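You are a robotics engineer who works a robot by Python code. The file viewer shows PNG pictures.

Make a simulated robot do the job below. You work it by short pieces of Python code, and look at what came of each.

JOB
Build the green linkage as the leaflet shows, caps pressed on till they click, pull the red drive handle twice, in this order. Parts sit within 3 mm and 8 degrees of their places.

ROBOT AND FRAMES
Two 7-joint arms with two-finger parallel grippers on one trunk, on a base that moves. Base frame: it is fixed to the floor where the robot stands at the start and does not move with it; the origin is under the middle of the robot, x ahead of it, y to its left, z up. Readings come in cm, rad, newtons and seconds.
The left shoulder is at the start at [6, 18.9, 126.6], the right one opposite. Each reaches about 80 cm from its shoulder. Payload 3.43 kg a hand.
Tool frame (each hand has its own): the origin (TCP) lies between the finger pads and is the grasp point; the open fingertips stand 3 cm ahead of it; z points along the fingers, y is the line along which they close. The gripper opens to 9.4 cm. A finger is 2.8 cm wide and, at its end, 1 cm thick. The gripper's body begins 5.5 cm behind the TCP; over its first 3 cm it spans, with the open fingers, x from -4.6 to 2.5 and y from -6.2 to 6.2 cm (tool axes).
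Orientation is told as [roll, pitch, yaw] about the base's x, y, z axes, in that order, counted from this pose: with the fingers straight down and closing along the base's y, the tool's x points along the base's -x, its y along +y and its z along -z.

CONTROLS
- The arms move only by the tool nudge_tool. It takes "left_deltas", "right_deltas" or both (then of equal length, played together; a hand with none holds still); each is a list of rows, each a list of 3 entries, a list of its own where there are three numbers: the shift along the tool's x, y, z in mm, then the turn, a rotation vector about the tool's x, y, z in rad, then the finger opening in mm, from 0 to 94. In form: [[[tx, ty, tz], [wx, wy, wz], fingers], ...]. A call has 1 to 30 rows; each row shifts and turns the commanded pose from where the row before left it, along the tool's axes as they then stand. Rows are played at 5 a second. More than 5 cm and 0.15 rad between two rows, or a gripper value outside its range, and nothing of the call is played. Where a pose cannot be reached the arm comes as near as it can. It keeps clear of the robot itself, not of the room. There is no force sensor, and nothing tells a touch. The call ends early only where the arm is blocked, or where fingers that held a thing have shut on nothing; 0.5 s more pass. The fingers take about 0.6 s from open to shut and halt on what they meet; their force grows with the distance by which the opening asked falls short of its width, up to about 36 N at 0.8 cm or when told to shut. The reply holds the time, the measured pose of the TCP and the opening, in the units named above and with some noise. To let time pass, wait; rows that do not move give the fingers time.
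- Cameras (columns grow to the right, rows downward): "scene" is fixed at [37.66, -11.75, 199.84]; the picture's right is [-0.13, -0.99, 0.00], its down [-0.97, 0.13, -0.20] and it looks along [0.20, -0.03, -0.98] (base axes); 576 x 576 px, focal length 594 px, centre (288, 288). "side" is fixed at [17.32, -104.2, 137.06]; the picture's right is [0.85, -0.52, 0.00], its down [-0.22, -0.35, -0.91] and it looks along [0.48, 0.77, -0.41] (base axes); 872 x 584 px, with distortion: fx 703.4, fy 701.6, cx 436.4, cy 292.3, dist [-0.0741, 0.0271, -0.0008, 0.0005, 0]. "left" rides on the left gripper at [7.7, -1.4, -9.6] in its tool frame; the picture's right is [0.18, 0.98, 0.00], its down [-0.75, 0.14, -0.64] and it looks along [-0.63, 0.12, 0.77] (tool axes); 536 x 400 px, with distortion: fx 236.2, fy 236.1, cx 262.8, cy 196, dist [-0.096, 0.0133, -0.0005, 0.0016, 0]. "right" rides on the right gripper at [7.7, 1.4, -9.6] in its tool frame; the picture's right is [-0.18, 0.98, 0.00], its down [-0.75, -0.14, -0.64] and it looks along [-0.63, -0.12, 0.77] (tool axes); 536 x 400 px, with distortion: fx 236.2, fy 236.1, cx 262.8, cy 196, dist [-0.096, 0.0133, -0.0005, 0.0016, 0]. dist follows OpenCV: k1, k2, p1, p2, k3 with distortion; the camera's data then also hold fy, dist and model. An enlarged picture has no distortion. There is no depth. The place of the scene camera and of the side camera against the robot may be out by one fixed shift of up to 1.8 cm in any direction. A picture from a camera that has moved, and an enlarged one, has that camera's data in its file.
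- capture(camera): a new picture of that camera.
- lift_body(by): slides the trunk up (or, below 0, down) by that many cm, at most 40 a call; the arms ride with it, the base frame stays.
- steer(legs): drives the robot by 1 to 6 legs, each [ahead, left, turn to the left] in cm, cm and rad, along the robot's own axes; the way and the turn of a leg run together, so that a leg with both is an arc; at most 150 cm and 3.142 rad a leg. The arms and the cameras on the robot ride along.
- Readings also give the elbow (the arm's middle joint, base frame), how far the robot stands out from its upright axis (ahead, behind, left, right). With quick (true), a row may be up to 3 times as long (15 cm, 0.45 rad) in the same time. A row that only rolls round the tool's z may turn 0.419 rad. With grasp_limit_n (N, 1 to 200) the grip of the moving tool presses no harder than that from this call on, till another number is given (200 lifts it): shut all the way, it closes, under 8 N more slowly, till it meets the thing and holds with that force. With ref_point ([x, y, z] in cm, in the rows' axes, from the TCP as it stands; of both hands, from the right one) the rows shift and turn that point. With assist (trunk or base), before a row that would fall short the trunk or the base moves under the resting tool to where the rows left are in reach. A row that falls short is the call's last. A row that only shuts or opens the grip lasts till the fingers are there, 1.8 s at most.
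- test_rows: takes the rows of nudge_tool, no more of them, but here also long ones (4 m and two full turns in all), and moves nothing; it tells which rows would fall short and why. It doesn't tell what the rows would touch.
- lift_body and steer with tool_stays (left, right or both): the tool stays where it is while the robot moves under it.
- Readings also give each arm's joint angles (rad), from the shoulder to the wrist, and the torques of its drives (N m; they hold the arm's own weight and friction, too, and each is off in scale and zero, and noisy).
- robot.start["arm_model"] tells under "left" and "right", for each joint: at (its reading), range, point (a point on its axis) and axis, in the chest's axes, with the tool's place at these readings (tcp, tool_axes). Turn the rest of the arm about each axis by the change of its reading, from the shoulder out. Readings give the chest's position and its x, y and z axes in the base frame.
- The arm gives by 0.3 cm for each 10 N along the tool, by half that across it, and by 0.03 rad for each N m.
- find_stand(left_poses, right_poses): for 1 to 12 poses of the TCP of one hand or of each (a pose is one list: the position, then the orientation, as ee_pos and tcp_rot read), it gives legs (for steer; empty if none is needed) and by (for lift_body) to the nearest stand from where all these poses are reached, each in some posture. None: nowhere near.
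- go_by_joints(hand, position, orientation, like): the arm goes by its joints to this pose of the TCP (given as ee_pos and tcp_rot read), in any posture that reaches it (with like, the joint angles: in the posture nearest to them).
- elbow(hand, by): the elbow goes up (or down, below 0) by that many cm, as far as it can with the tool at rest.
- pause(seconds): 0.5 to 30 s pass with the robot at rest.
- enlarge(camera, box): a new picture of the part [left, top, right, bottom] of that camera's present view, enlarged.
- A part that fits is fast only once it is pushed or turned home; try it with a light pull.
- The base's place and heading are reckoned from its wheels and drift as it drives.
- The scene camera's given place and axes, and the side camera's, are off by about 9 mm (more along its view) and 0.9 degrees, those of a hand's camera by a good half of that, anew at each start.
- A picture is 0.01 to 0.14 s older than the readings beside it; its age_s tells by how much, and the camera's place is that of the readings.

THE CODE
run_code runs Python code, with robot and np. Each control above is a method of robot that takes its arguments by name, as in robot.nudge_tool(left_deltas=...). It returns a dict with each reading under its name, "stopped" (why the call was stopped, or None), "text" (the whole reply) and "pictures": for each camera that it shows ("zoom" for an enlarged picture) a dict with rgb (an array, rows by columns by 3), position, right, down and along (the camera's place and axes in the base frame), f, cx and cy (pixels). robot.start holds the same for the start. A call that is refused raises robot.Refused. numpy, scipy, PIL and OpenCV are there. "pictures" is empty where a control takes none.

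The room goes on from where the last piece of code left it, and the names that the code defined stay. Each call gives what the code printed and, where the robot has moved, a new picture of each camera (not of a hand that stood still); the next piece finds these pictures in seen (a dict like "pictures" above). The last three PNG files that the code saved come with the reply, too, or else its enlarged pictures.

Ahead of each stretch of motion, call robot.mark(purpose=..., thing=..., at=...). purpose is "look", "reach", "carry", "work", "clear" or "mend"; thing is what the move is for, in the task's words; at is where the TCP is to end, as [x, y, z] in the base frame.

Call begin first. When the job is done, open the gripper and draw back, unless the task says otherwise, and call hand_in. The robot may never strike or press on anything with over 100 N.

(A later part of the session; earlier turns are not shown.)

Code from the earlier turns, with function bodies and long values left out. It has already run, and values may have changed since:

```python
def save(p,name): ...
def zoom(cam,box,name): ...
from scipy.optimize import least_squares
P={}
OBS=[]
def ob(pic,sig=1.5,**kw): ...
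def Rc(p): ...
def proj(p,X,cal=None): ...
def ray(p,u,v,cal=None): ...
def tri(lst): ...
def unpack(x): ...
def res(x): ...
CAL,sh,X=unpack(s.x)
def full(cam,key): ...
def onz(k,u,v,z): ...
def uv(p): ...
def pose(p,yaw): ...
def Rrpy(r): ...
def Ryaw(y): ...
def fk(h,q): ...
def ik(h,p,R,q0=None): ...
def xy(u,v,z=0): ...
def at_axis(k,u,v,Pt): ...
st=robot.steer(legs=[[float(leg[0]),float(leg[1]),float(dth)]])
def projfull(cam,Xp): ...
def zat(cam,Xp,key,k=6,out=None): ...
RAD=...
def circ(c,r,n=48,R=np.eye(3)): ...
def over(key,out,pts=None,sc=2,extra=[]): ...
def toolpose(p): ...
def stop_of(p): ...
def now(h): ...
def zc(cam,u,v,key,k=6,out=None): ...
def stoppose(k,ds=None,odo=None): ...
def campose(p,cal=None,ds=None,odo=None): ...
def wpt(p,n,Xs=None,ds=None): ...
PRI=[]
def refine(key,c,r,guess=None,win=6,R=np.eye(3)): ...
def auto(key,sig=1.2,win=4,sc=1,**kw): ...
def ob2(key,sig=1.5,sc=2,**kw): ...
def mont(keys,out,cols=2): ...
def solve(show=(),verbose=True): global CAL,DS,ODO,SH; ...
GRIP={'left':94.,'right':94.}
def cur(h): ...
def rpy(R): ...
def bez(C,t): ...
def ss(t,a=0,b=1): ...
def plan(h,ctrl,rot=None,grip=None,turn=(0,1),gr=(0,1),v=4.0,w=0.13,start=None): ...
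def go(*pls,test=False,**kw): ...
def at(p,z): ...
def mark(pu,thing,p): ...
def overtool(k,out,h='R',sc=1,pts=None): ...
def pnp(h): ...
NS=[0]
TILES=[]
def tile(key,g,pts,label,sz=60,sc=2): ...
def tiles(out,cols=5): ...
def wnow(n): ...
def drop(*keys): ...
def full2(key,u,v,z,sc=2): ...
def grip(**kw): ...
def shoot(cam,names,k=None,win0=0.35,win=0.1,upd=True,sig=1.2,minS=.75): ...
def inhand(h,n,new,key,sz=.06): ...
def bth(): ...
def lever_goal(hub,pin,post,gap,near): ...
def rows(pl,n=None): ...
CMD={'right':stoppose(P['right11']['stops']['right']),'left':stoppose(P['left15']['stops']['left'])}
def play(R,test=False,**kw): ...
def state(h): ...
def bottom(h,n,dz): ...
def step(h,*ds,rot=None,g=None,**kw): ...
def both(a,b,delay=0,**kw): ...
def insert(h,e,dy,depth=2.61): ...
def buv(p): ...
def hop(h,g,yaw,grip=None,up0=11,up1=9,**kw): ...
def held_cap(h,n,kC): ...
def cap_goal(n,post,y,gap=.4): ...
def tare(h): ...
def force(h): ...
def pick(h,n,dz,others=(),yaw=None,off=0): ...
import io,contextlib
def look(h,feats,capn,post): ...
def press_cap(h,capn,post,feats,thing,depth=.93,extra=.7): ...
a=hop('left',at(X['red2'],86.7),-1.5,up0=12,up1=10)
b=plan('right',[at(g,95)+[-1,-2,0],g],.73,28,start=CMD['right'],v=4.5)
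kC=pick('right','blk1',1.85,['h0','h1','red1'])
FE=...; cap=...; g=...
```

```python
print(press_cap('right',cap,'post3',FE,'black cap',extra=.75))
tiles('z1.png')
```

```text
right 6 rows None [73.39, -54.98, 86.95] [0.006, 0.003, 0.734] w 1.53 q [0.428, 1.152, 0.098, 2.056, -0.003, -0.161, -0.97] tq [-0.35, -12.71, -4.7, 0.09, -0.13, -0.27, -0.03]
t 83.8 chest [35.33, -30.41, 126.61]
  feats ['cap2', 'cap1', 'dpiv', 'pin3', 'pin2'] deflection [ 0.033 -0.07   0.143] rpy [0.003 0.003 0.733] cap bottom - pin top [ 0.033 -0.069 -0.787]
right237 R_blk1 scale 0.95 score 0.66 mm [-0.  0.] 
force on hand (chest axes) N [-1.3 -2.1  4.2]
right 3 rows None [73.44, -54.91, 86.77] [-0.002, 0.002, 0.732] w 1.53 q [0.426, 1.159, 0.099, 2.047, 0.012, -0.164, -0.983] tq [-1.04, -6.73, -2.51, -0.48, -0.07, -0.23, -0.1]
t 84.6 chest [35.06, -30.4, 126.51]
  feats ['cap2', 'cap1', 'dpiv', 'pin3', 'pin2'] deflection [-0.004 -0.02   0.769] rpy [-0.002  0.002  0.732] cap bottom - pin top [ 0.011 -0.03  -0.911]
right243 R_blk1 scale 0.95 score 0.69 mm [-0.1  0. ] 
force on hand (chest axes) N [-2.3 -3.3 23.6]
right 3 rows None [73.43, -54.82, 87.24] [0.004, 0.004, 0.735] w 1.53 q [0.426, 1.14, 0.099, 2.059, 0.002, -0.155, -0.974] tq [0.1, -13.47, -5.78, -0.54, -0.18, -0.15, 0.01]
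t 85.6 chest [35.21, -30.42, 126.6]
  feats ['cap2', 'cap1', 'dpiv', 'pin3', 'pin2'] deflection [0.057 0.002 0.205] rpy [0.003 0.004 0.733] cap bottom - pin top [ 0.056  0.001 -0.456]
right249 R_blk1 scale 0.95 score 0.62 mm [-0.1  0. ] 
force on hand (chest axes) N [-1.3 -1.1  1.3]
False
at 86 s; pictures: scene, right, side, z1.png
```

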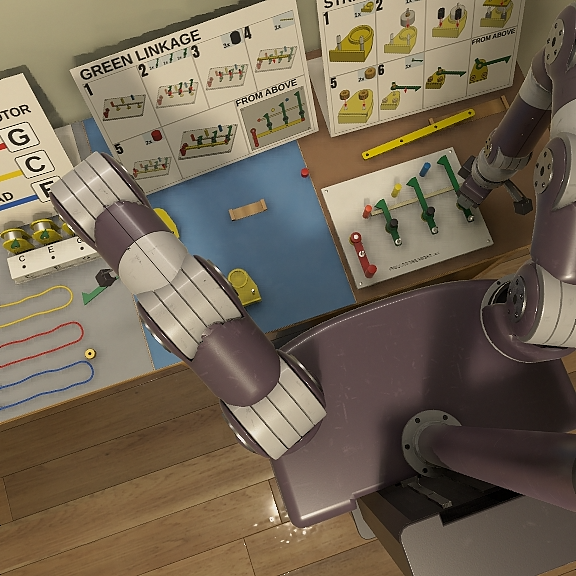

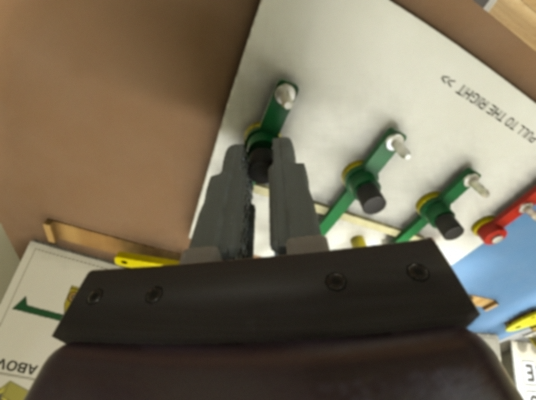

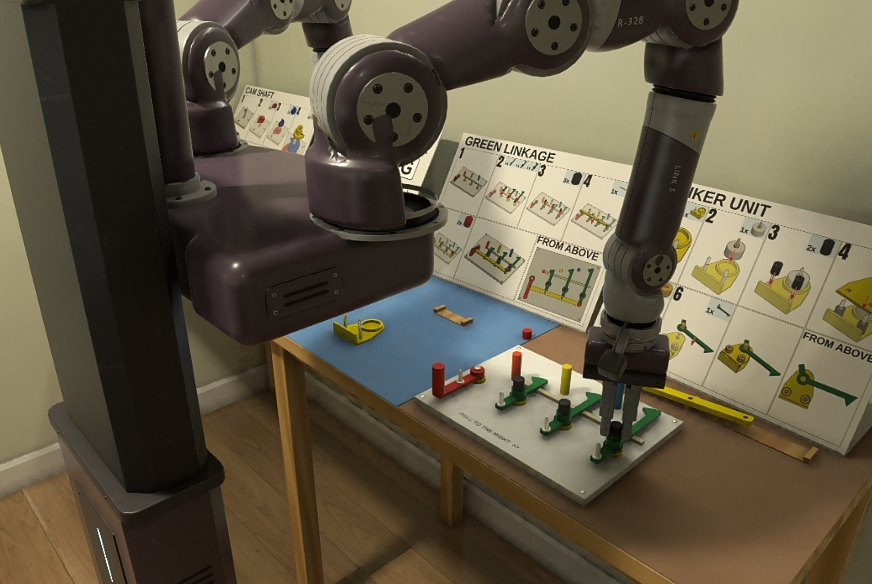

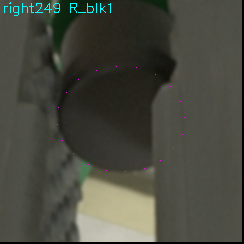

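```python
def press_cap(h,capn,post,feats,thing,depth=.93,extra=.75):
    e=bottom(h,capn,1.52)-X[post]; tare(h)
    mark('work',thing,cur(h)[0]-e-[0,0,depth])
    step(h,[-e[0],-e[1],-e[2]*.15],[0,0,-e[2]*.45],[0,0,-e[2]*.4-.1],[0,0,-.28],[0,0,-.3],[0,0,-(depth-.68)])
    df,e,F=look(h,feats,capn,post)
    if e[2]>-.55: print('NOT ON'); return False
    step(h,[0,0,-extra*.36],[0,0,-extra*.36],[0,0,-extra*.28],[0,0,0])
    df,e1,F=look(h,feats,capn,post)
    up=df[2]+.12
    step(h,[0,0,up*.43],[0,0,up*.35],[0,0,up*.22])
    df,e2,F=look(h,feats,capn,post)
    return e2[2]-e1[2]<.05
mark('mend','black cap',cur('right')[0]+[0,0,.95])
step('right',[0,0,.3],[-.03,0,.4],[0,0,.25])
shoot('right',FE+[cap],minS=.6); TILES.clear(); state('right'); print(bottom('right',cap,1.52)-X['post3'])
print(press_cap('right',cap,'post3',FE,'black cap',extra=.8))
tiles('z1.png')
```

```text
right 3 rows None [73.24, -54.92, 88.15] [0.002, 0.002, 0.735] w 1.53 q [0.424, 1.108, 0.099, 2.084, 0.0, -0.15, -0.969] tq [-0.02, -12.63, -5.18, 0.17, -0.03, -0.02, -0.06]
t 86.5 chest [35.25, -30.43, 126.6]
right250 cap2 scale 1.00 score 1.27 mm [-0.2  0.4] 
right251 cap1 scale 1.00 score 1.38 mm [0. 0.] 
right252 dpiv scale 1.03 score 1.26 mm [0.  0.1] 
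right253 pin3 scale 1.07 score 0.95 mm [-0.  -0.2] 
right254 pin2 scale 1.01 score 1.18 mm [-0.1  0. ] 
right255 R_blk1 scale 0.95 score 0.76 mm [-0.  0.] 
right at [ 73.405 -54.797  88.26 ] [0.002 0.003 0.733] | minus cmd [ 0.245 -0.038  0.068] [-0.     0.004  0.003] | read-cmd [ 0.08  -0.161 -0.043] | ds [-0.022  0.015 -0.027 -0.     0.     0.001]
[0.038 0.049 0.481]
right 6 rows None [73.31, -55.04, 86.86] [0.002, 0.002, 0.735] w 1.53 q [0.429, 1.148, 0.106, 2.049, -0.005, -0.161, -0.969] tq [0.0, -11.39, -4.38, -0.42, -0.03, -0.4, -0.06]
t 87.9 chest [35.21, -30.4, 126.61]
  feats ['cap2', 'cap1', 'dpiv', 'pin3', 'pin2'] deflection [ 0.036 -0.068  0.133] rpy [0.002 0.002 0.732] cap bottom - pin top [ 0.037 -0.069 -0.797]
right261 R_blk1 scale 0.95 score 0.66 mm [-0.1  0. ] 
force on hand (chest axes) N [-1.2  0.6  6.8]
right 4 rows None [73.37, -54.95, 86.85] [0.002, 0.002, 0.735] w 1.53 q [0.428, 1.155, 0.106, 2.037, 0.0, -0.155, -0.972] tq [-0.09, -7.0, -2.24, -0.94, -0.11, -0.76, -0.01]
t 88.8 chest [35.04, -30.29, 126.47]
  feats ['cap2', 'cap1', 'dpiv', 'pin3', 'pin2'] deflection [ 0.011 -0.019  0.803] rpy [0.001 0.002 0.733] cap bottom - pin top [ 0.017 -0.022 -0.927]
right267 R_blk1 scale 0.94 score 0.69 mm [-0.2  0.1] 
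force on hand (chest axes) N [-2.5  0.5 23.5]
right 3 rows None [73.38, -54.96, 86.85] [0.004, 0.002, 0.735] w 1.52 q [0.429, 1.147, 0.112, 2.047, -0.012, -0.162, -0.962] tq [0.92, -14.31, -5.2, -0.05, 0.01, -0.32, -0.05]
t 89.6 chest [35.26, -30.37, 126.53]
  feats ['cap2', 'cap1', 'dpiv', 'pin3', 'pin2'] deflection [ 0.012 -0.029 -0.12 ] rpy [0.003 0.002 0.732] cap bottom - pin top [ 0.012 -0.024 -0.927]
right273 R_blk1 scale 0.95 score 0.67 mm [-0.1  0. ] 
force on hand (chest axes) N [ 0.4  2.8 -2.8]
True
at 90 s; pictures: scene, right, side, z1.png
```

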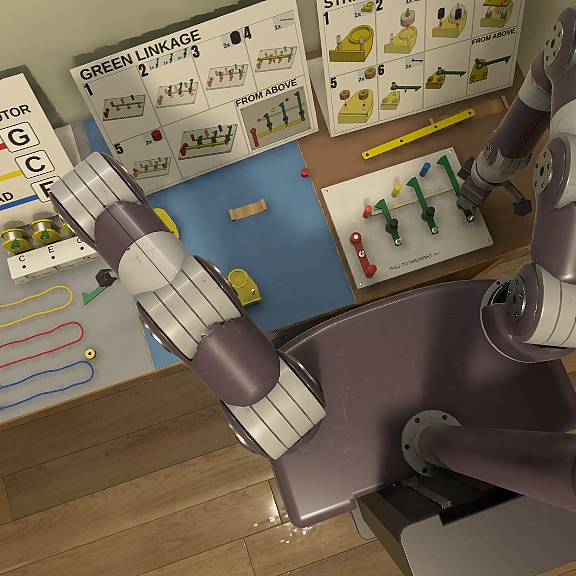

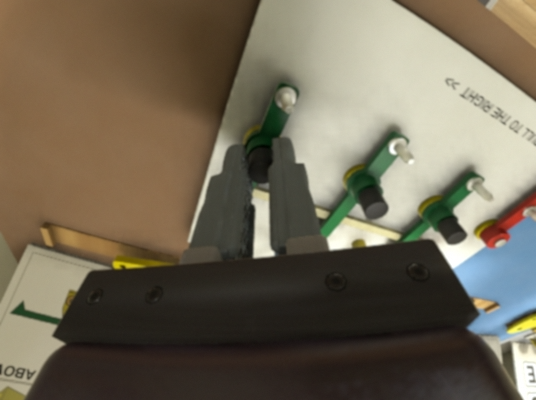

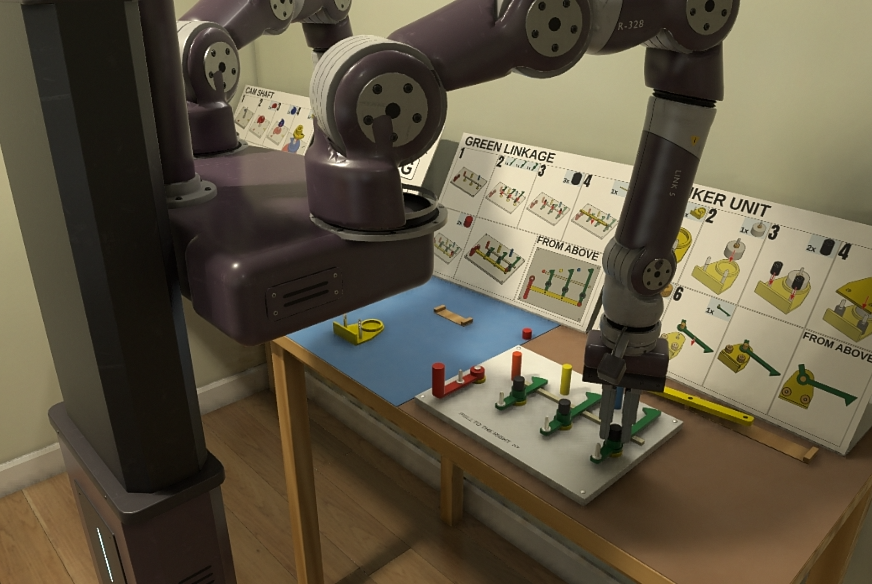

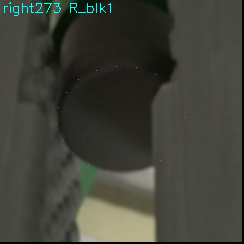

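```python
step('right',[0,0,.14])
r=look('right',FE,cap,'post3'); tiles('z1.png')
```

```text
right 1 rows None [73.37, -54.96, 86.85] [0.003, 0.0, 0.733] w 1.52 q [0.429, 1.147, 0.113, 2.047, -0.016, -0.164, -0.96] tq [1.32, -15.22, -5.67, 0.55, 0.01, -0.1, -0.04]
t 90.0 chest [35.28, -30.37, 126.55]
  feats ['cap2', 'cap1', 'dpiv', 'pin3', 'pin2'] deflection [ 0.01  -0.039 -0.25 ] rpy [0.003 0.001 0.733] cap bottom - pin top [ 0.012 -0.034 -0.918]
right279 R_blk1 scale 0.94 score 0.69 mm [-0.1  0.2] 
force on hand (chest axes) N [ 1.7  3.3 -7.7]
at 90 s; pictures: scene, side, z1.png
```

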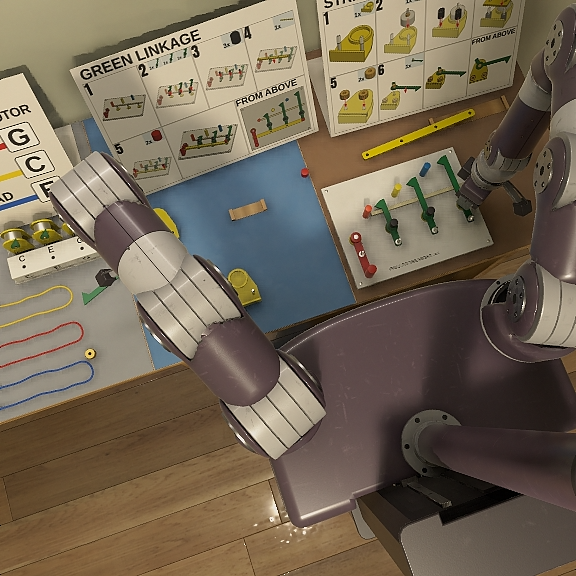

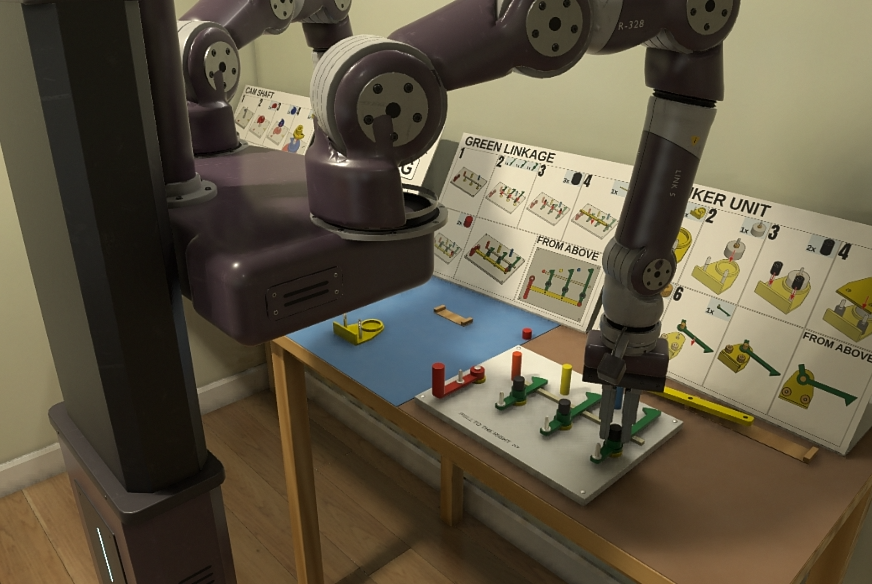

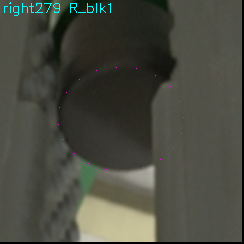

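```python
X['cap3']=wnow(cap).copy(); RAD['cap3']=.775
mark('clear','black cap',CMD['right'][0])
grip(right=30)
d=X['h3']-X['h0']; d/=np.linalg.norm(d); rotB=[0,np.arcsin(d[2]),np.arctan2(-d[1],-d[0])]; print(rotB,[np.linalg.norm(X['h%d'%(i+1)]-X['h%d'%i]) for i in range(3)])
cB=np.mean([X['h%d'%i] for i in range(4)],0); zB=Rrpy(rotB)[:,2]
g=cB-zB*4.8+[-.2,0,.1]
mark('reach','yellow bar',cB-zB*1.85)
b=hop('right',g,rotB,up0=9,up1=9,turn=(.12,.92)); print(b['pos'][::40])
go(b)
shoot('right',['h2','h3','h1','pegB','pegY','cap2']); state('right')
shoot('side',['cap3'],win0=.15,minS=.6); shoot('scene',['cap3'],win0=.15,minS=.8)
tiles('z1.png')
```

```text
right 1 rows None [73.31, -55.07, 87.08] [0.003, 0.001, 0.733] w 3.0 q [0.431, 1.143, 0.112, 2.049, -0.01, -0.161, -0.965] tq [0.27, -13.34, -4.69, 0.4, -0.03, -0.12, -0.08]
t 91.0 chest [35.25, -30.4, 126.57]
[0, np.float64(0.05590321254698618), np.float64(1.8171840894267295)] [np.float64(7.987373322231751), np.float64(7.989114279274073), np.float64(7.979704529547383)]
[[ 73.122 -54.807  87.044]
 [ 73.597 -54.627  89.463]
 [ 74.884 -54.138  91.311]
 [ 76.78  -53.417  92.594]
 [ 79.082 -52.542  93.321]
 [ 81.585 -51.59   93.498]
 [ 84.085 -50.639  93.132]
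 [ 86.379 -49.767  92.231]
 [ 88.263 -49.051  90.801]
 [ 89.532 -48.568  88.851]]
right 13 rows None [90.29, -48.41, 86.24] [0.003, 0.06, 1.824] w 3.0 q [0.173, 1.374, -0.073, 1.45, -0.15, 0.382, -1.67] tq [0.3, -17.39, -8.09, -1.9, -0.11, -0.22, -0.03]
t 94.1 chest [35.29, -30.36, 126.57]
aim [ 89.984 -48.397  86.454] [0.    0.056 1.817]
right280 h2 scale 1.01 score 1.27 mm [-1.   0.7] 
h3 out of view
right281 h1 scale 0.96 score 1.55 mm [-0.2  0.2] 
right282 pegB scale 0.94 score 1.10 mm [0.2 0.2] 
right283 pegY scale 0.95 score 0.66 mm [ 0.4 -0.5] REJECTED
right284 cap2 scale 0.98 score 1.10 mm [-0.1  0. ] 
right at [ 90.181 -48.266  86.357] [0.004 0.057 1.824] | minus cmd [ 0.197  0.131 -0.097] [-0.002  0.003  0.007] | read-cmd [ 0.306 -0.013 -0.214] | ds [-0.095 -0.062 -0.065  0.     0.     0.001]
side285 cap3 scale 1.00 score 1.35 mm [-0.3  0.1] 
scene286 cap3 scale 1.00 score 1.33 mm [-0.3  0.2]
at 94 s; pictures: scene, right, side, z1.png
```

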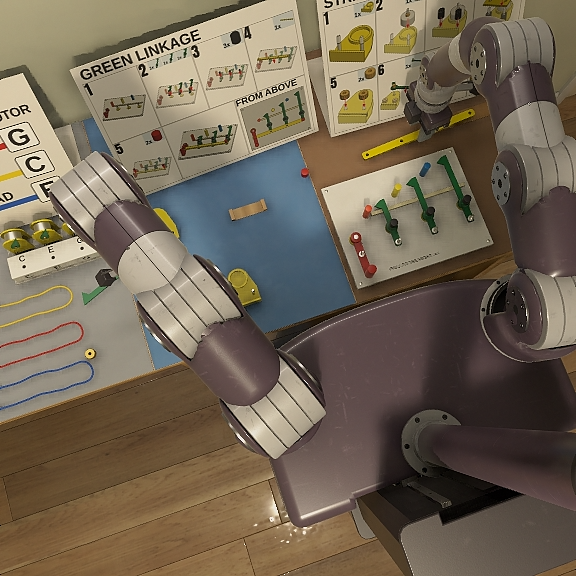

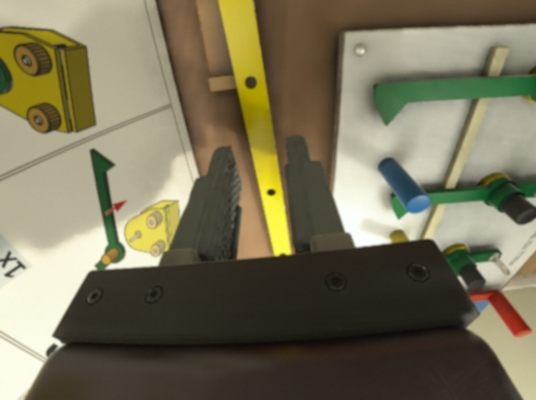

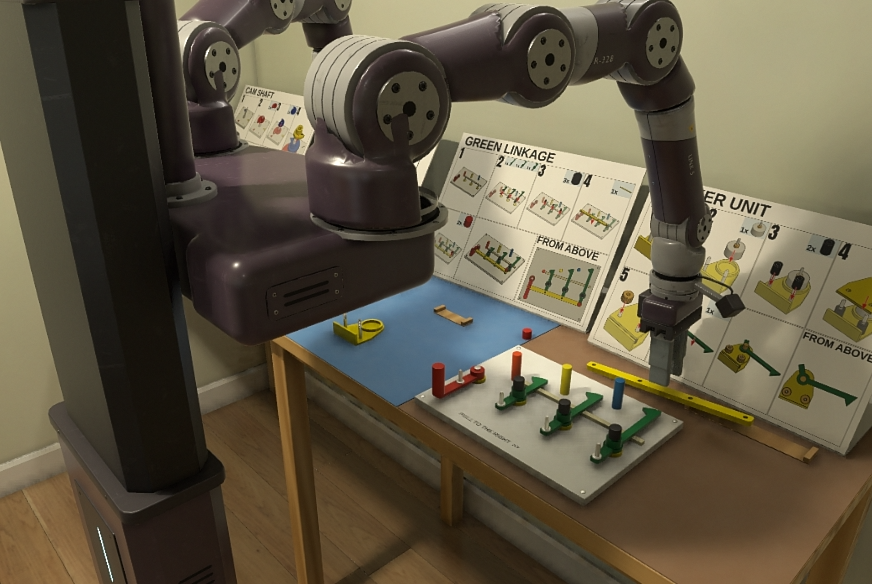

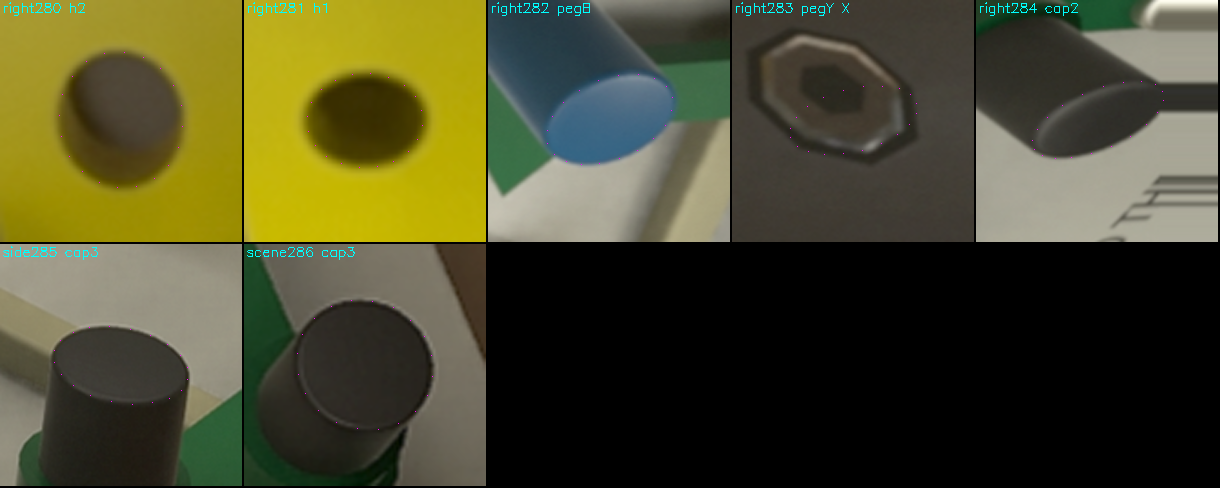

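```python
def locate(n,cams_=('scene','side'),win=.25,minS=.6):
    n0=len(OBS)
    with contextlib.redirect_stdout(io.StringIO()):
        for c in cams_: shoot(c,[n],win0=win,minS=minS,upd=False)
    L=[(o[0],o[2],o[3]) for o in OBS[n0:]]; del OBS[n0:]
    if len(L)<2: return None
    W=tri(L); err=max(np.abs(proj(P[k],W)[0]-[u,v]).max() for k,u,v in L); print(n,'board coords',buv(W),'px err %.1f'%err); return W
Wp=[locate(n) for n in ('dpin','pin1','pin2','pin3','cap3')]; TILES.clear()
ok=all(w is not None and np.linalg.norm(w-X[n])<.1 for w,n in zip(Wp,('dpin','pin1','pin2','pin3')))
if ok:
    g=cB-zB*1.85
    go(plan('right',[g-zB*2,g],rotB,v=1.8))
    got=shoot('right',['h2','h1','pegB']); kB='right%d'%NS[0]; state('right')
    p_,R_=cur('right'); D=[R_.T@(X['h%d'%i]-p_) for i in range(4)]; print(np.array(D))
    if len(got)>1 and abs(D[1][1])<.25 and abs(D[1][2]-1.85)<.2:
        grip(right=0)
        for i in range(4): inhand('right','h%d'%i,'R_h%d'%i,kB,sz=.15)
        shoot('right',['R_h2','R_h1'],win=.3)
tiles('z1.png')
```

```text
dpin board coords [-3.592  7.993 -0.064] px err 0.2
pin1 board coords [-3.556  0.016 -0.073] px err 0.2
pin2 board coords [-3.616 -7.993 -0.075] px err 0.1
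pin3 board coords [ -3.34  -15.915  -0.206] px err 3.3
cap3 board coords [  0.002 -15.98    0.586] px err 0.2
Traceback (most recent call last):
  File "code54", line 20, in <module>
    tiles('z1.png')
    ~~~~~^^^^^^^^^^
  File "code26", line 22, in tiles
    Image.fromarray(M).save(out); TILES.clear()
    ~~~~~~~~~~~~~~~~~~~~~~~^^^^^
ValueError: cannot write empty image
at 94 s; pictures: none, as the robot has not moved
```

```python
locate('pin3'); w=locate('pin3',win=.08); tiles('z1.png')
```

```text
pin3 board coords [ -3.34  -15.915  -0.206] px err 3.3
pin3 board coords [ -3.586 -15.992  -0.069] px err 0.1
at 94 s; pictures: z1.png
```

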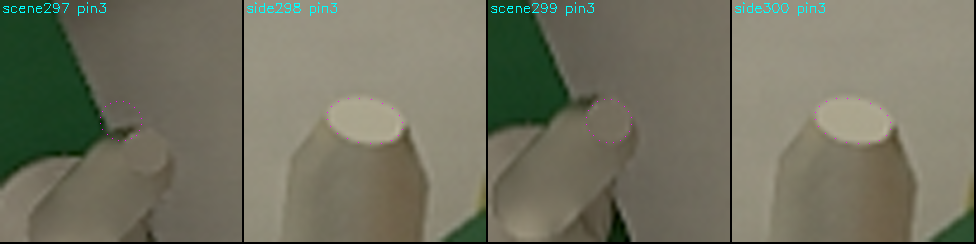

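```python
g=cB-zB*1.85
go(plan('right',[g-zB*2,g],rotB,v=1.8))
got=shoot('right',['h2','h1','pegB']); kB='right%d'%NS[0]; state('right')
p_,R_=cur('right'); D=[R_.T@(X['h%d'%i]-p_) for i in range(4)]; print(np.array(D))
if len(got)>1 and abs(D[1][1])<.25 and abs(D[1][2]-1.85)<.2:
    grip(right=0)
    for i in range(4): inhand('right','h%d'%i,'R_h%d'%i,kB,sz=.15)
    shoot('right',['R_h2','R_h1'],win=.3)
tiles('z1.png')
```

```text
right 5 rows None [90.16, -48.74, 83.42] [0.001, 0.05, 1.813] w 3.0 q [0.183, 1.459, -0.068, 1.368, -0.129, 0.374, -1.689] tq [-0.06, -17.39, -7.86, -2.03, -0.16, -0.16, 0.01]
t 95.3 chest [35.29, -30.36, 126.57]
aim [ 90.224 -48.556  83.408] [0.    0.056 1.817]
right301 h2 scale 1.03 score 1.20 mm [-1.5  0.1] 
right302 h1 scale 0.98 score 1.63 mm [0.  0.5] 
right303 pegB scale 0.94 score 0.89 mm [ 0.6 -0. ] 
right at [ 90.155 -48.575  83.351] [0.002 0.05  1.813] | minus cmd [ 0.121  0.106 -0.154] [0.003 0.007 0.002] | read-cmd [ 0.126 -0.059 -0.084] | ds [-0.129  0.022 -0.132 -0.     0.001 -0.001]
[[-11.966  -0.031   1.865]
 [ -3.979  -0.055   1.825]
 [  4.01   -0.094   1.766]
 [ 11.989  -0.125   1.712]]
right 1 rows None [90.15, -48.79, 83.42] [0.001, 0.05, 1.813] w 1.48 q [0.183, 1.459, -0.068, 1.368, -0.131, 0.374, -1.689] tq [-0.06, -17.16, -7.87, -2.53, -0.13, -0.17, 0.02]
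t 95.9 chest [35.3, -30.36, 126.57]
right304 R_h2 scale 1.01 score 1.22 mm [0.9 0. ] 
right305 R_h1 scale 0.87 score 0.64 mm [ 0.  -0.1] REJECTED
at 96 s; pictures: scene, right, side, z1.png
```

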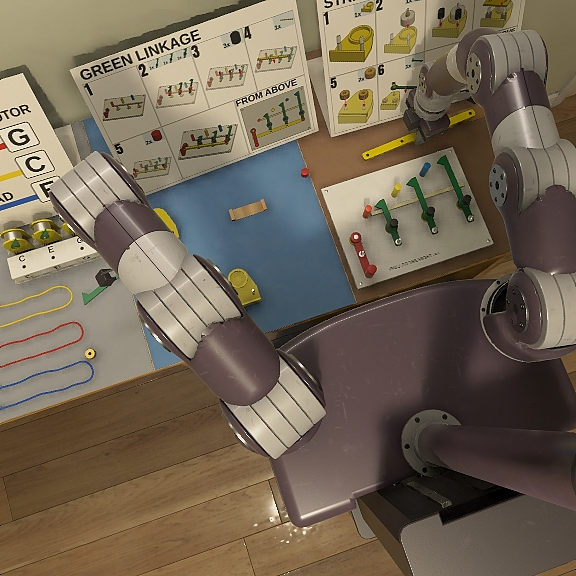

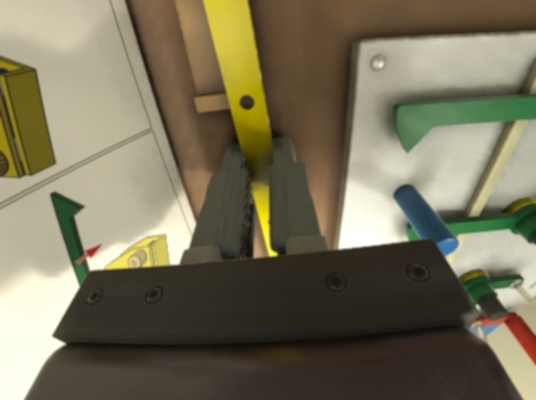

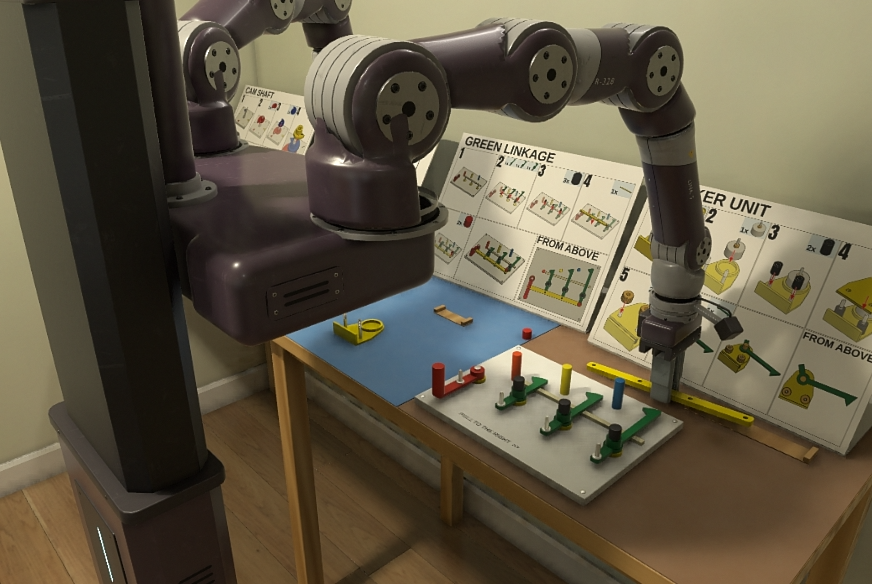

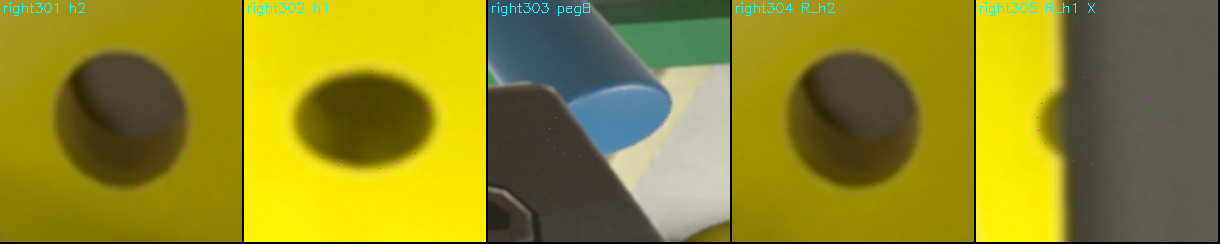

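```python
drop('right303')
HB=['R_h%d'%i for i in range(4)]; PINS=['dpin','pin1','pin2','pin3']
PRI.append((HB,lambda a,b,c,d:np.r_[(a-2*b+c)/.01,(b-2*c+d)/.01,(np.linalg.norm(d-a)-23.96)/.03,a[1]/.1,d[1]/.1]))
shoot('right',['cap2'],win0=.3); shoot('side',['R_h0','R_h3'],win0=.3,win=.3); shoot('scene',['R_h0','R_h3'],win0=.3,win=.3); TILES.clear()
solve(HB,False)
def bar_goal(gap):
    d=X['R_h3']-X['R_h0']; d/=np.linalg.norm(d); t=X['pin3']-X['dpin']
    f=lambda a:(Rrpy([0,*a])@d-t/np.linalg.norm(t))
    rot=[0,*least_squares(f,[0,1.76]).x]
    return np.mean([X[n] for n in PINS],0)+[0,0,gap]-Rrpy(rot)@(np.mean([X[n] for n in HB],0)+[0,0,.83]),rot
g,rot=bar_goal(.65); print(g,rot); g=g+[-.18,0,.05]
mark('carry','yellow bar',g-[0,0,2.5])
b=hop('right',g,rot,up0=13,up1=5,turn=(.1,.8)); print(b['pos'][::40])
go(b)
shoot('right',['cap2','cap1','pegY','pegR','handle','R_h2']); shoot('side',['R_h0','R_h2','R_h3'],win0=.3,win=.3); shoot('scene',['R_h0'],win0=.3,win=.3)
tiles('z1.png'); state('right')
zat('side',X['pin2']+[0,4,1],'t1',k=3.5,out='z2.png')
```

```text
cap2 out of view
side306 R_h0 scale 1.00 score 1.68 mm [-1.5  1.5] 
side307 R_h3 scale 1.01 score 1.57 mm [-1.8  1.9] 
scene308 R_h0 scale 1.03 score 1.85 mm [-0.2  2.2] 
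scene309 R_h3 scale 1.05 score 1.65 mm [-0.1  2.7] 
chi2 144.2 dof 695 it 2
last stops [('right', array([-0.108, -0.   , -0.084, -0.   ,  0.   , -0.   ])), ('right', array([-0.093,  0.018, -0.099,  0.   ,  0.   ,  0.   ]))]
R_h0 [-11.992   0.013   1.887] [0.038 0.054 0.079]
R_h1 [-4.005 -0.     1.84 ] [0.035 0.033 0.068]
R_h2 [ 3.982 -0.013  1.793] [0.035 0.023 0.068]
R_h3 [11.969 -0.026  1.746] [0.037 0.037 0.079]
[ 67.663 -43.771  87.66 ] [0, np.float64(-0.006217267373221642), np.float64(1.7556007022268771)]
[[ 90.034 -48.681  83.504]
 [ 89.399 -48.543  86.923]
 [ 87.678 -48.168  89.424]
 [ 85.141 -47.616  91.101]
 [ 82.063 -46.945  92.047]
 [ 78.716 -46.217  92.358]
 [ 75.372 -45.489  92.127]
 [ 72.304 -44.821  91.449]
 [ 69.785 -44.272  90.417]
 [ 68.087 -43.902  89.127]]
right 11 rows None [67.72, -43.85, 87.57] [0.002, -0.01, 1.761] w 1.48 q [0.019, 0.375, 1.36, 1.435, -0.318, -0.03, -1.276] tq [-0.07, -9.1, -5.77, -0.5, -0.06, -0.09, -0.02]
t 98.8 chest [35.2, -30.42, 126.56]
aim [ 67.483 -43.771  87.71 ] [ 0.    -0.006  1.756]
right310 cap2 scale 0.98 score 1.14 mm [-0.3  0.3] 
right311 cap1 scale 0.87 score 0.18 mm [-0.3 -0.6] REJECTED
right312 pegY scale 0.96 score 1.31 mm [-0.5 -0.2] 
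right313 pegR scale 0.87 score 0.62 mm [-0.8 -1.2] REJECTED
right314 handle scale 0.87 score 0.62 mm [-0.9 -0.5] REJECTED
right315 R_h2 scale 1.08 score 1.01 mm [ 0.1 -0.2] 
side316 R_h0 scale 1.03 score 1.72 mm [-0.1  0.1] 
side317 R_h2 scale 1.03 score 1.42 mm [-0.1  0.2] 
side318 R_h3 scale 1.03 score 1.60 mm [-0.1  0.1] 
scene319 R_h0 scale 1.05 score 1.61 mm [-0.3  0.1] 
right at [ 67.772 -43.703  87.681] [ 0.002 -0.009  1.761] | minus cmd [ 0.289  0.068 -0.029] [0.002 0.003 0.005] | read-cmd [ 0.237 -0.079 -0.14 ] | ds [-0.037 -0.021 -0.035 -0.     0.     0.002]
at 99 s; pictures: scene, right, side, z1.png, z2.png
```

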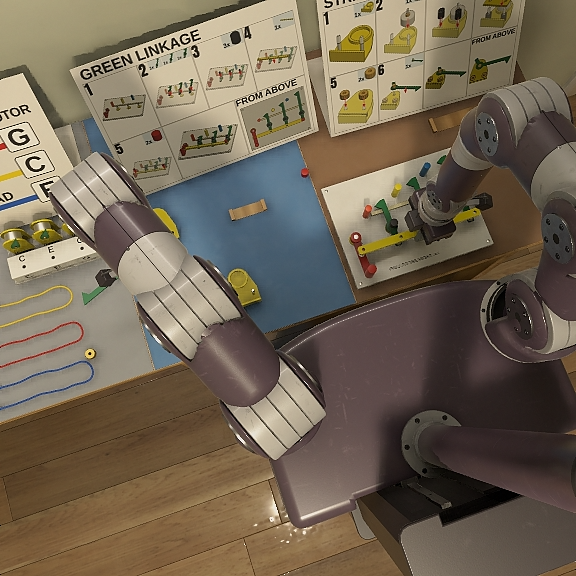

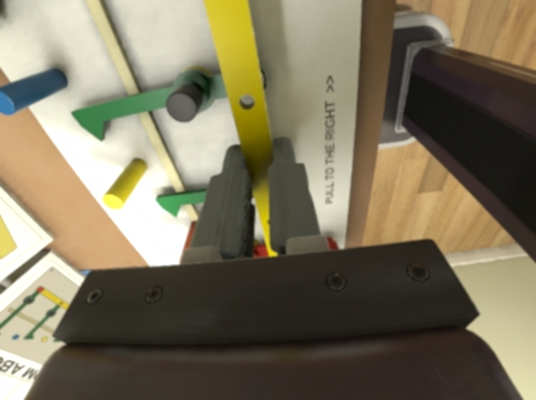

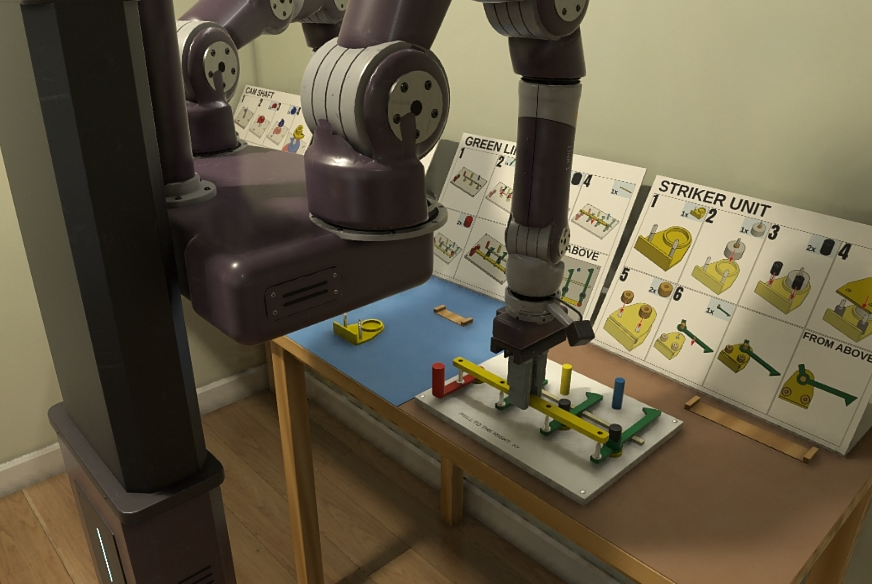

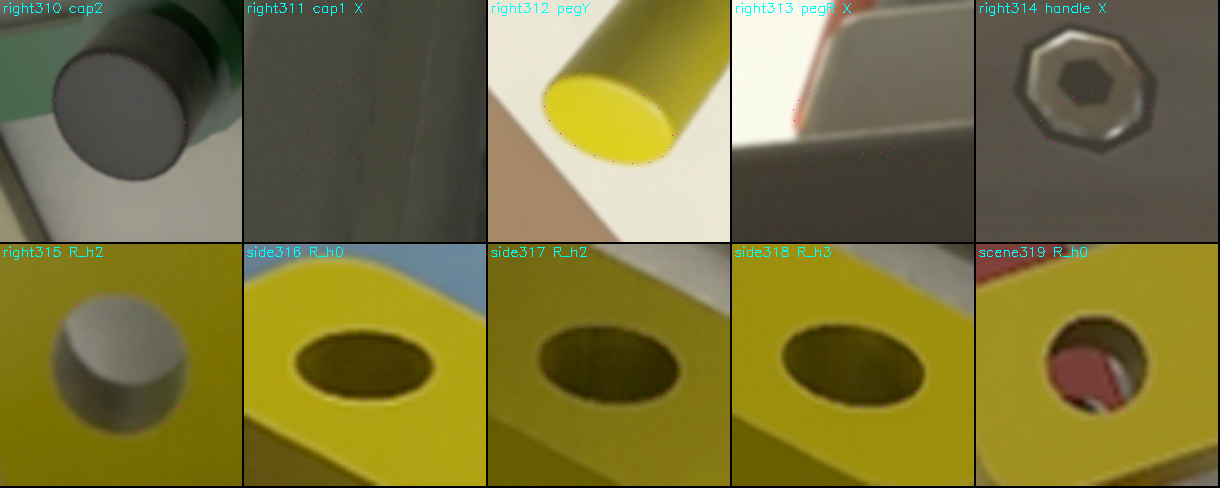

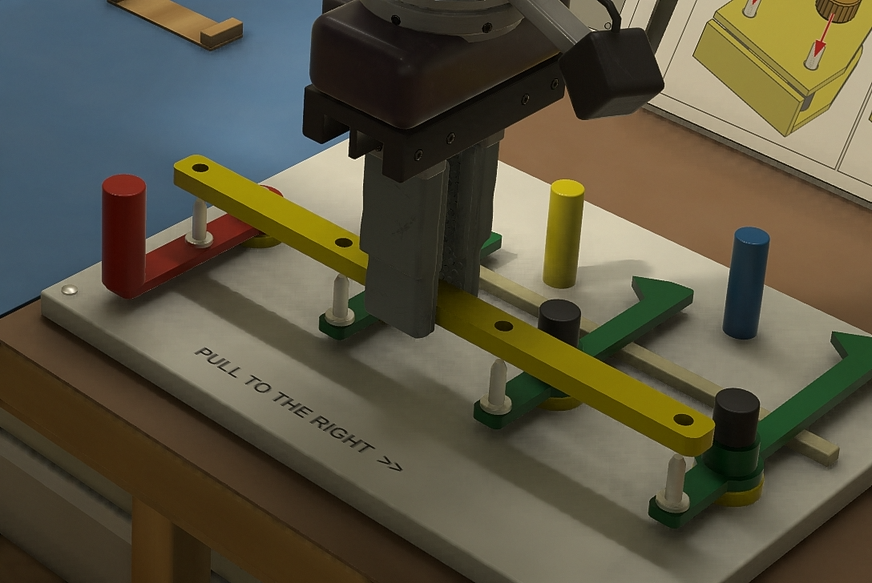

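```python
shoot('side',['R_h1'],win0=.1); shoot('scene',['R_h1','R_h3'],win0=.1,minS=1.2); TILES.clear()
solve(HB,False)
def bar_err():
    E=np.array([bottom('right',h,.83)-X[p] for h,p in zip(HB,PINS)]); print(E); return E
E=bar_err(); e=E.mean(0)
t=(X['pin3']-X['dpin']); w=-np.cross(t,E[3]-E[0])/(t@t); print(w)
tare('right')
step('right',[-e[0],-e[1],-.2],[0,0,-(e[2]-.15-.2)],rot=w)
def see_bar():
    with contextlib.redirect_stdout(io.StringIO()):
        a=shoot('right',['cap2','pegY']); b=shoot('side',HB,win0=.3,win=.3,minS=1.1); c=shoot('scene',['R_h0'],win0=.3,minS=1.1); pnp('right')
    print(a,b,c); state('right')
see_bar(); E=bar_err(); tiles('z1.png')
```

```text
side320 R_h1 scale 1.03 score 1.70 mm [-0.2  0.2] 
scene321 R_h1 scale 1.05 score 1.38 mm [-0.3  0.1] 
scene322 R_h3 scale 1.05 score 1.44 mm [-0.3  0.1] 
chi2 146.6 dof 715 it 1
last stops [('right', array([-0.087,  0.02 , -0.086,  0.   ,  0.   , -0.   ])), ('right', array([-0.026,  0.001, -0.049, -0.   ,  0.   ,  0.001]))]
R_h0 [-11.995   0.025   1.899] [0.031 0.038 0.057]
R_h1 [-4.007  0.008  1.852] [0.028 0.024 0.049]
R_h2 [ 3.981 -0.01   1.804] [0.028 0.018 0.049]
R_h3 [11.968 -0.028  1.756] [0.03  0.028 0.056]
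[[0.046 0.084 0.675]
 [0.048 0.074 0.646]
 [0.163 0.104 0.628]
 [0.165 0.112 0.618]]
[-0.002 -0.    -0.005]
right 2 rows None [67.62, -43.84, 87.14] [0.003, -0.008, 1.752] w 1.48 q [0.021, 0.377, 1.389, 1.407, -0.309, -0.03, -1.278] tq [-0.6, -9.78, -5.45, -0.89, -0.01, -0.07, -0.09]
t 99.4 chest [35.21, -30.42, 126.56]
['cap2', 'pegY'] ['R_h0', 'R_h1', 'R_h2', 'R_h3'] ['R_h0']
right at [ 67.567 -43.804  87.247] [ 0.006 -0.008  1.751] | minus cmd [0.19  0.06  0.028] [0.004 0.006 0.   ] | read-cmd [ 0.243  0.024 -0.079] | ds [-0.052  0.001 -0.047  0.     0.002  0.001]
[[-0.069 -0.02   0.253]
 [-0.139 -0.044  0.226]
 [-0.097 -0.028  0.209]
 [-0.167 -0.033  0.201]]
at 99 s; pictures: scene, right, side, z1.png
```

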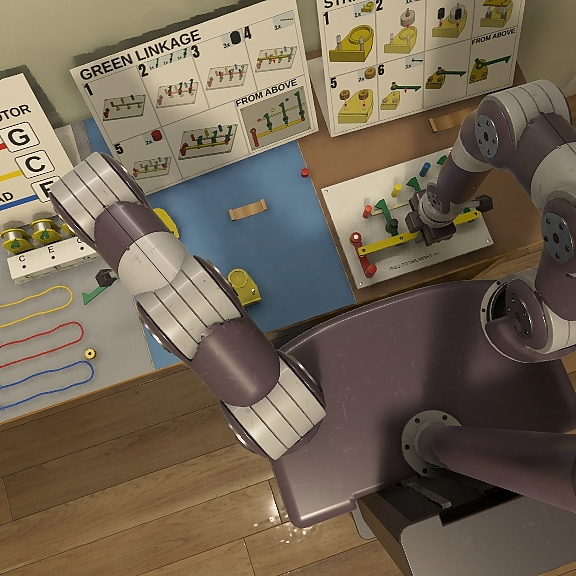

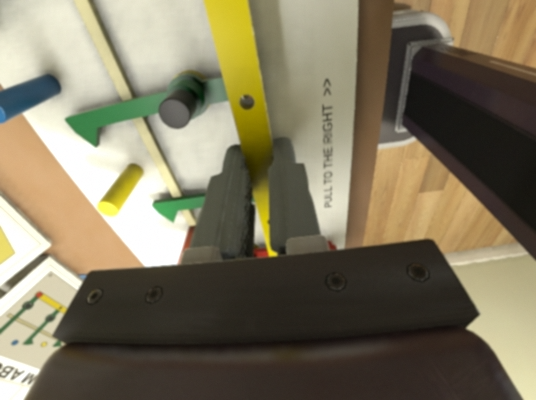

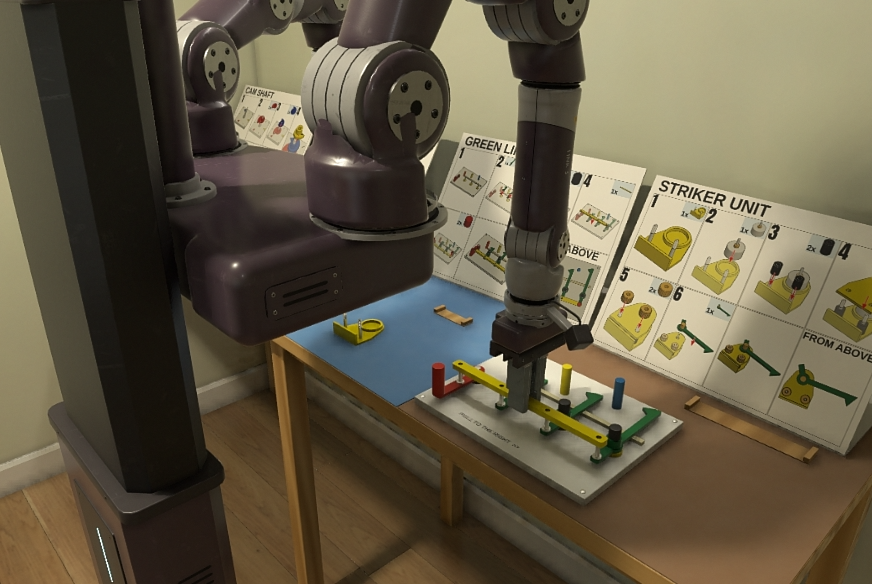

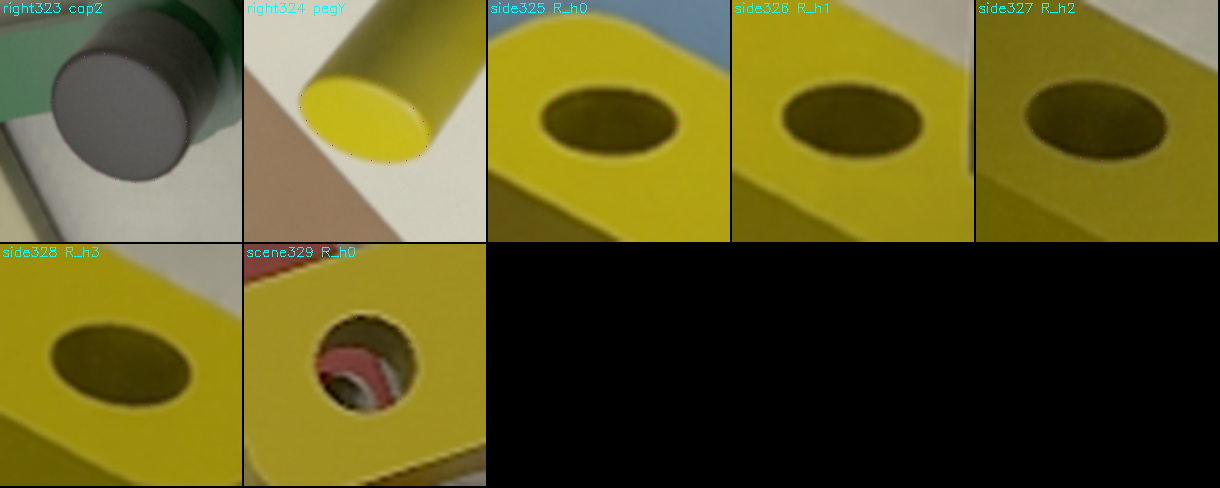

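```python
tare('right')
step('right',[.10,.03,-.05],[0,0,-.15],[0,0,-.22],[0,0,-.35],[0,0,-.5],[0,0,-.5],[0,0,-.3],rot=[-.001,0,.003])
see_bar(); E=bar_err(); TILES.clear(); force('right')
zat('side',X['pin2']+[0,4,-1],'t1',k=3.5,out='z2.png')
```

```text
right 7 rows None [67.61, -43.9, 85.06] [0.003, -0.01, 1.752] w 1.48 q [0.024, 0.447, 1.429, 1.3, -0.304, -0.035, -1.286] tq [-0.35, -9.39, -5.0, -0.71, -0.01, -0.16, -0.04]
t 101.0 chest [35.2, -30.4, 126.56]
['cap2', 'pegY'] [] []
right at [ 67.672 -43.818  85.162] [ 0.004 -0.008  1.752] | minus cmd [0.195 0.016 0.013] [ 0.005  0.005 -0.002] | read-cmd [ 0.133 -0.066 -0.089] | ds [-0.048 -0.026 -0.015  0.    -0.     0.001]
[[ 0.031 -0.036 -1.835]
 [-0.034 -0.059 -1.861]
 [ 0.014 -0.042 -1.875]
 [-0.05  -0.046 -1.882]]
force on hand (chest axes) N [-0.1 -0.2  2.4]
at 101 s; pictures: scene, right, side, z2.png
```

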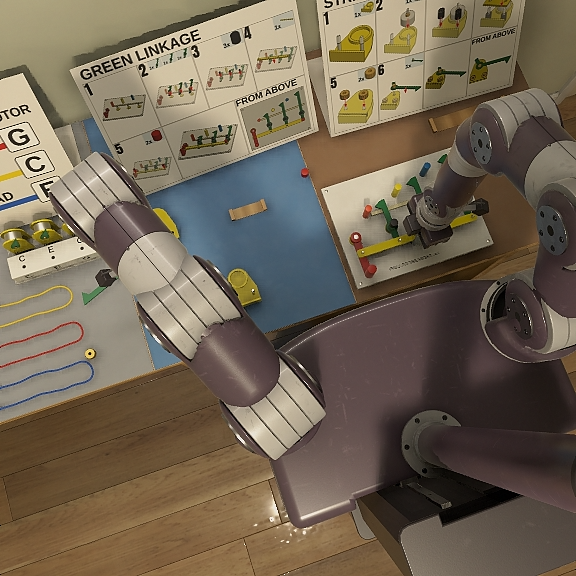

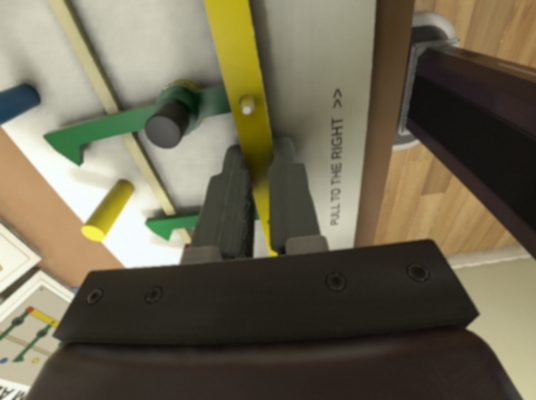

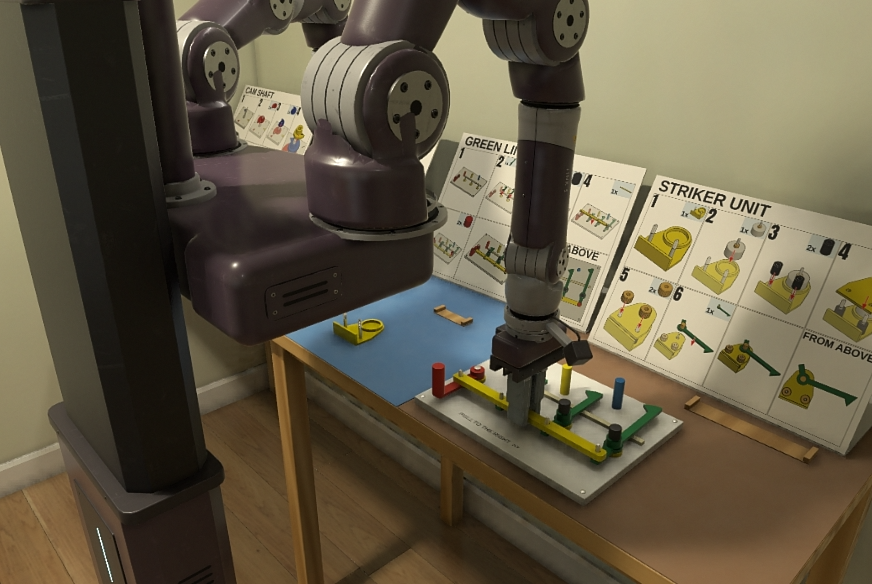

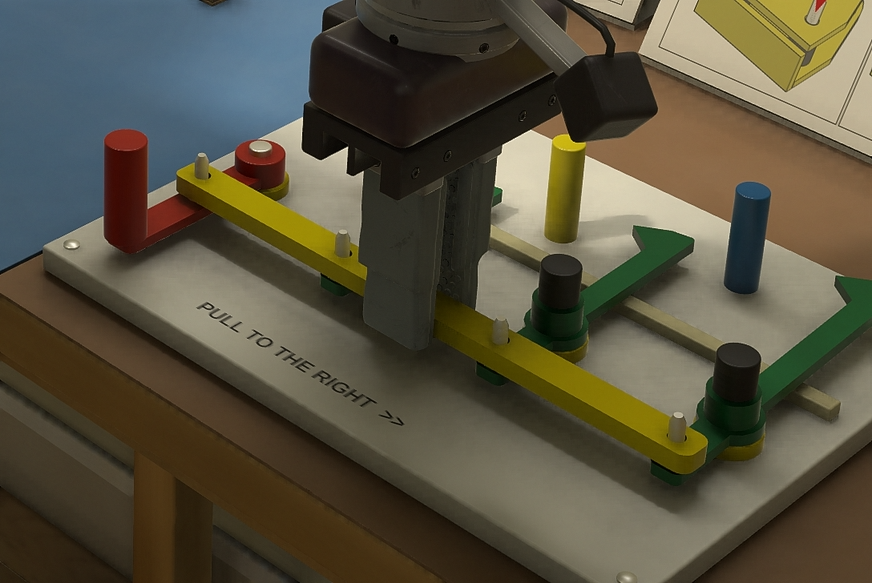

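```python
mark('clear','yellow bar',CMD['right'][0])
grip(right=28)
g=at(X['red1'],86.4)+[-.2,0,.1]
mark('reach','red cap',X['red1']+[0,0,1.85])
b=hop('right',g,1.0,up0=10,up1=7,turn=(.2,.92)); go(b)
shoot('right',['red1','pegR','dpiv','pegY']); state('right')
for n in ('dpin','pin3','handle'):
    w=locate(n,win=.1); X[n+'b']=w; RAD[n+'b']=RAD[n]
tiles('z1.png')
```

```text
right 1 rows None [67.61, -43.81, 85.0] [0.007, -0.004, 1.759] w 2.79 q [0.019, 0.438, 1.445, 1.283, -0.298, -0.023, -1.292] tq [0.03, -9.71, -4.89, -1.06, -0.05, -0.13, -0.02]
t 101.9 chest [35.22, -30.41, 126.56]
right 12 rows None [85.18, -23.36, 86.33] [0.001, 0.001, 1.006] w 2.79 q [-0.356, 1.168, 0.52, 0.89, 0.0, 0.562, -0.464] tq [0.38, -16.81, -8.49, -3.32, -0.06, -0.14, -0.05]
t 107.2 chest [35.35, -30.33, 127.0]
aim [ 84.951 -23.193  86.5  ] [0. 0. 1.]
right337 red1 scale 0.98 score 0.98 mm [-0.9  0. ] 
pegR out of view
dpiv out of view
pegY out of view
right at [ 85.163 -23.295  86.387] [0.001 0.003 1.004] | minus cmd [ 0.212 -0.102 -0.113] [-0.002  0.002  0.004] | read-cmd [ 0.229 -0.167 -0.17 ] | ds [-0.062  0.056 -0.     0.     0.     0.   ]
dpin board coords [-3.597  7.993 -0.064] px err 0.0
handle board coords [-8.002  7.965  2.419] px err 0.3
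at 107 s; pictures: scene, right, side, z1.png
```

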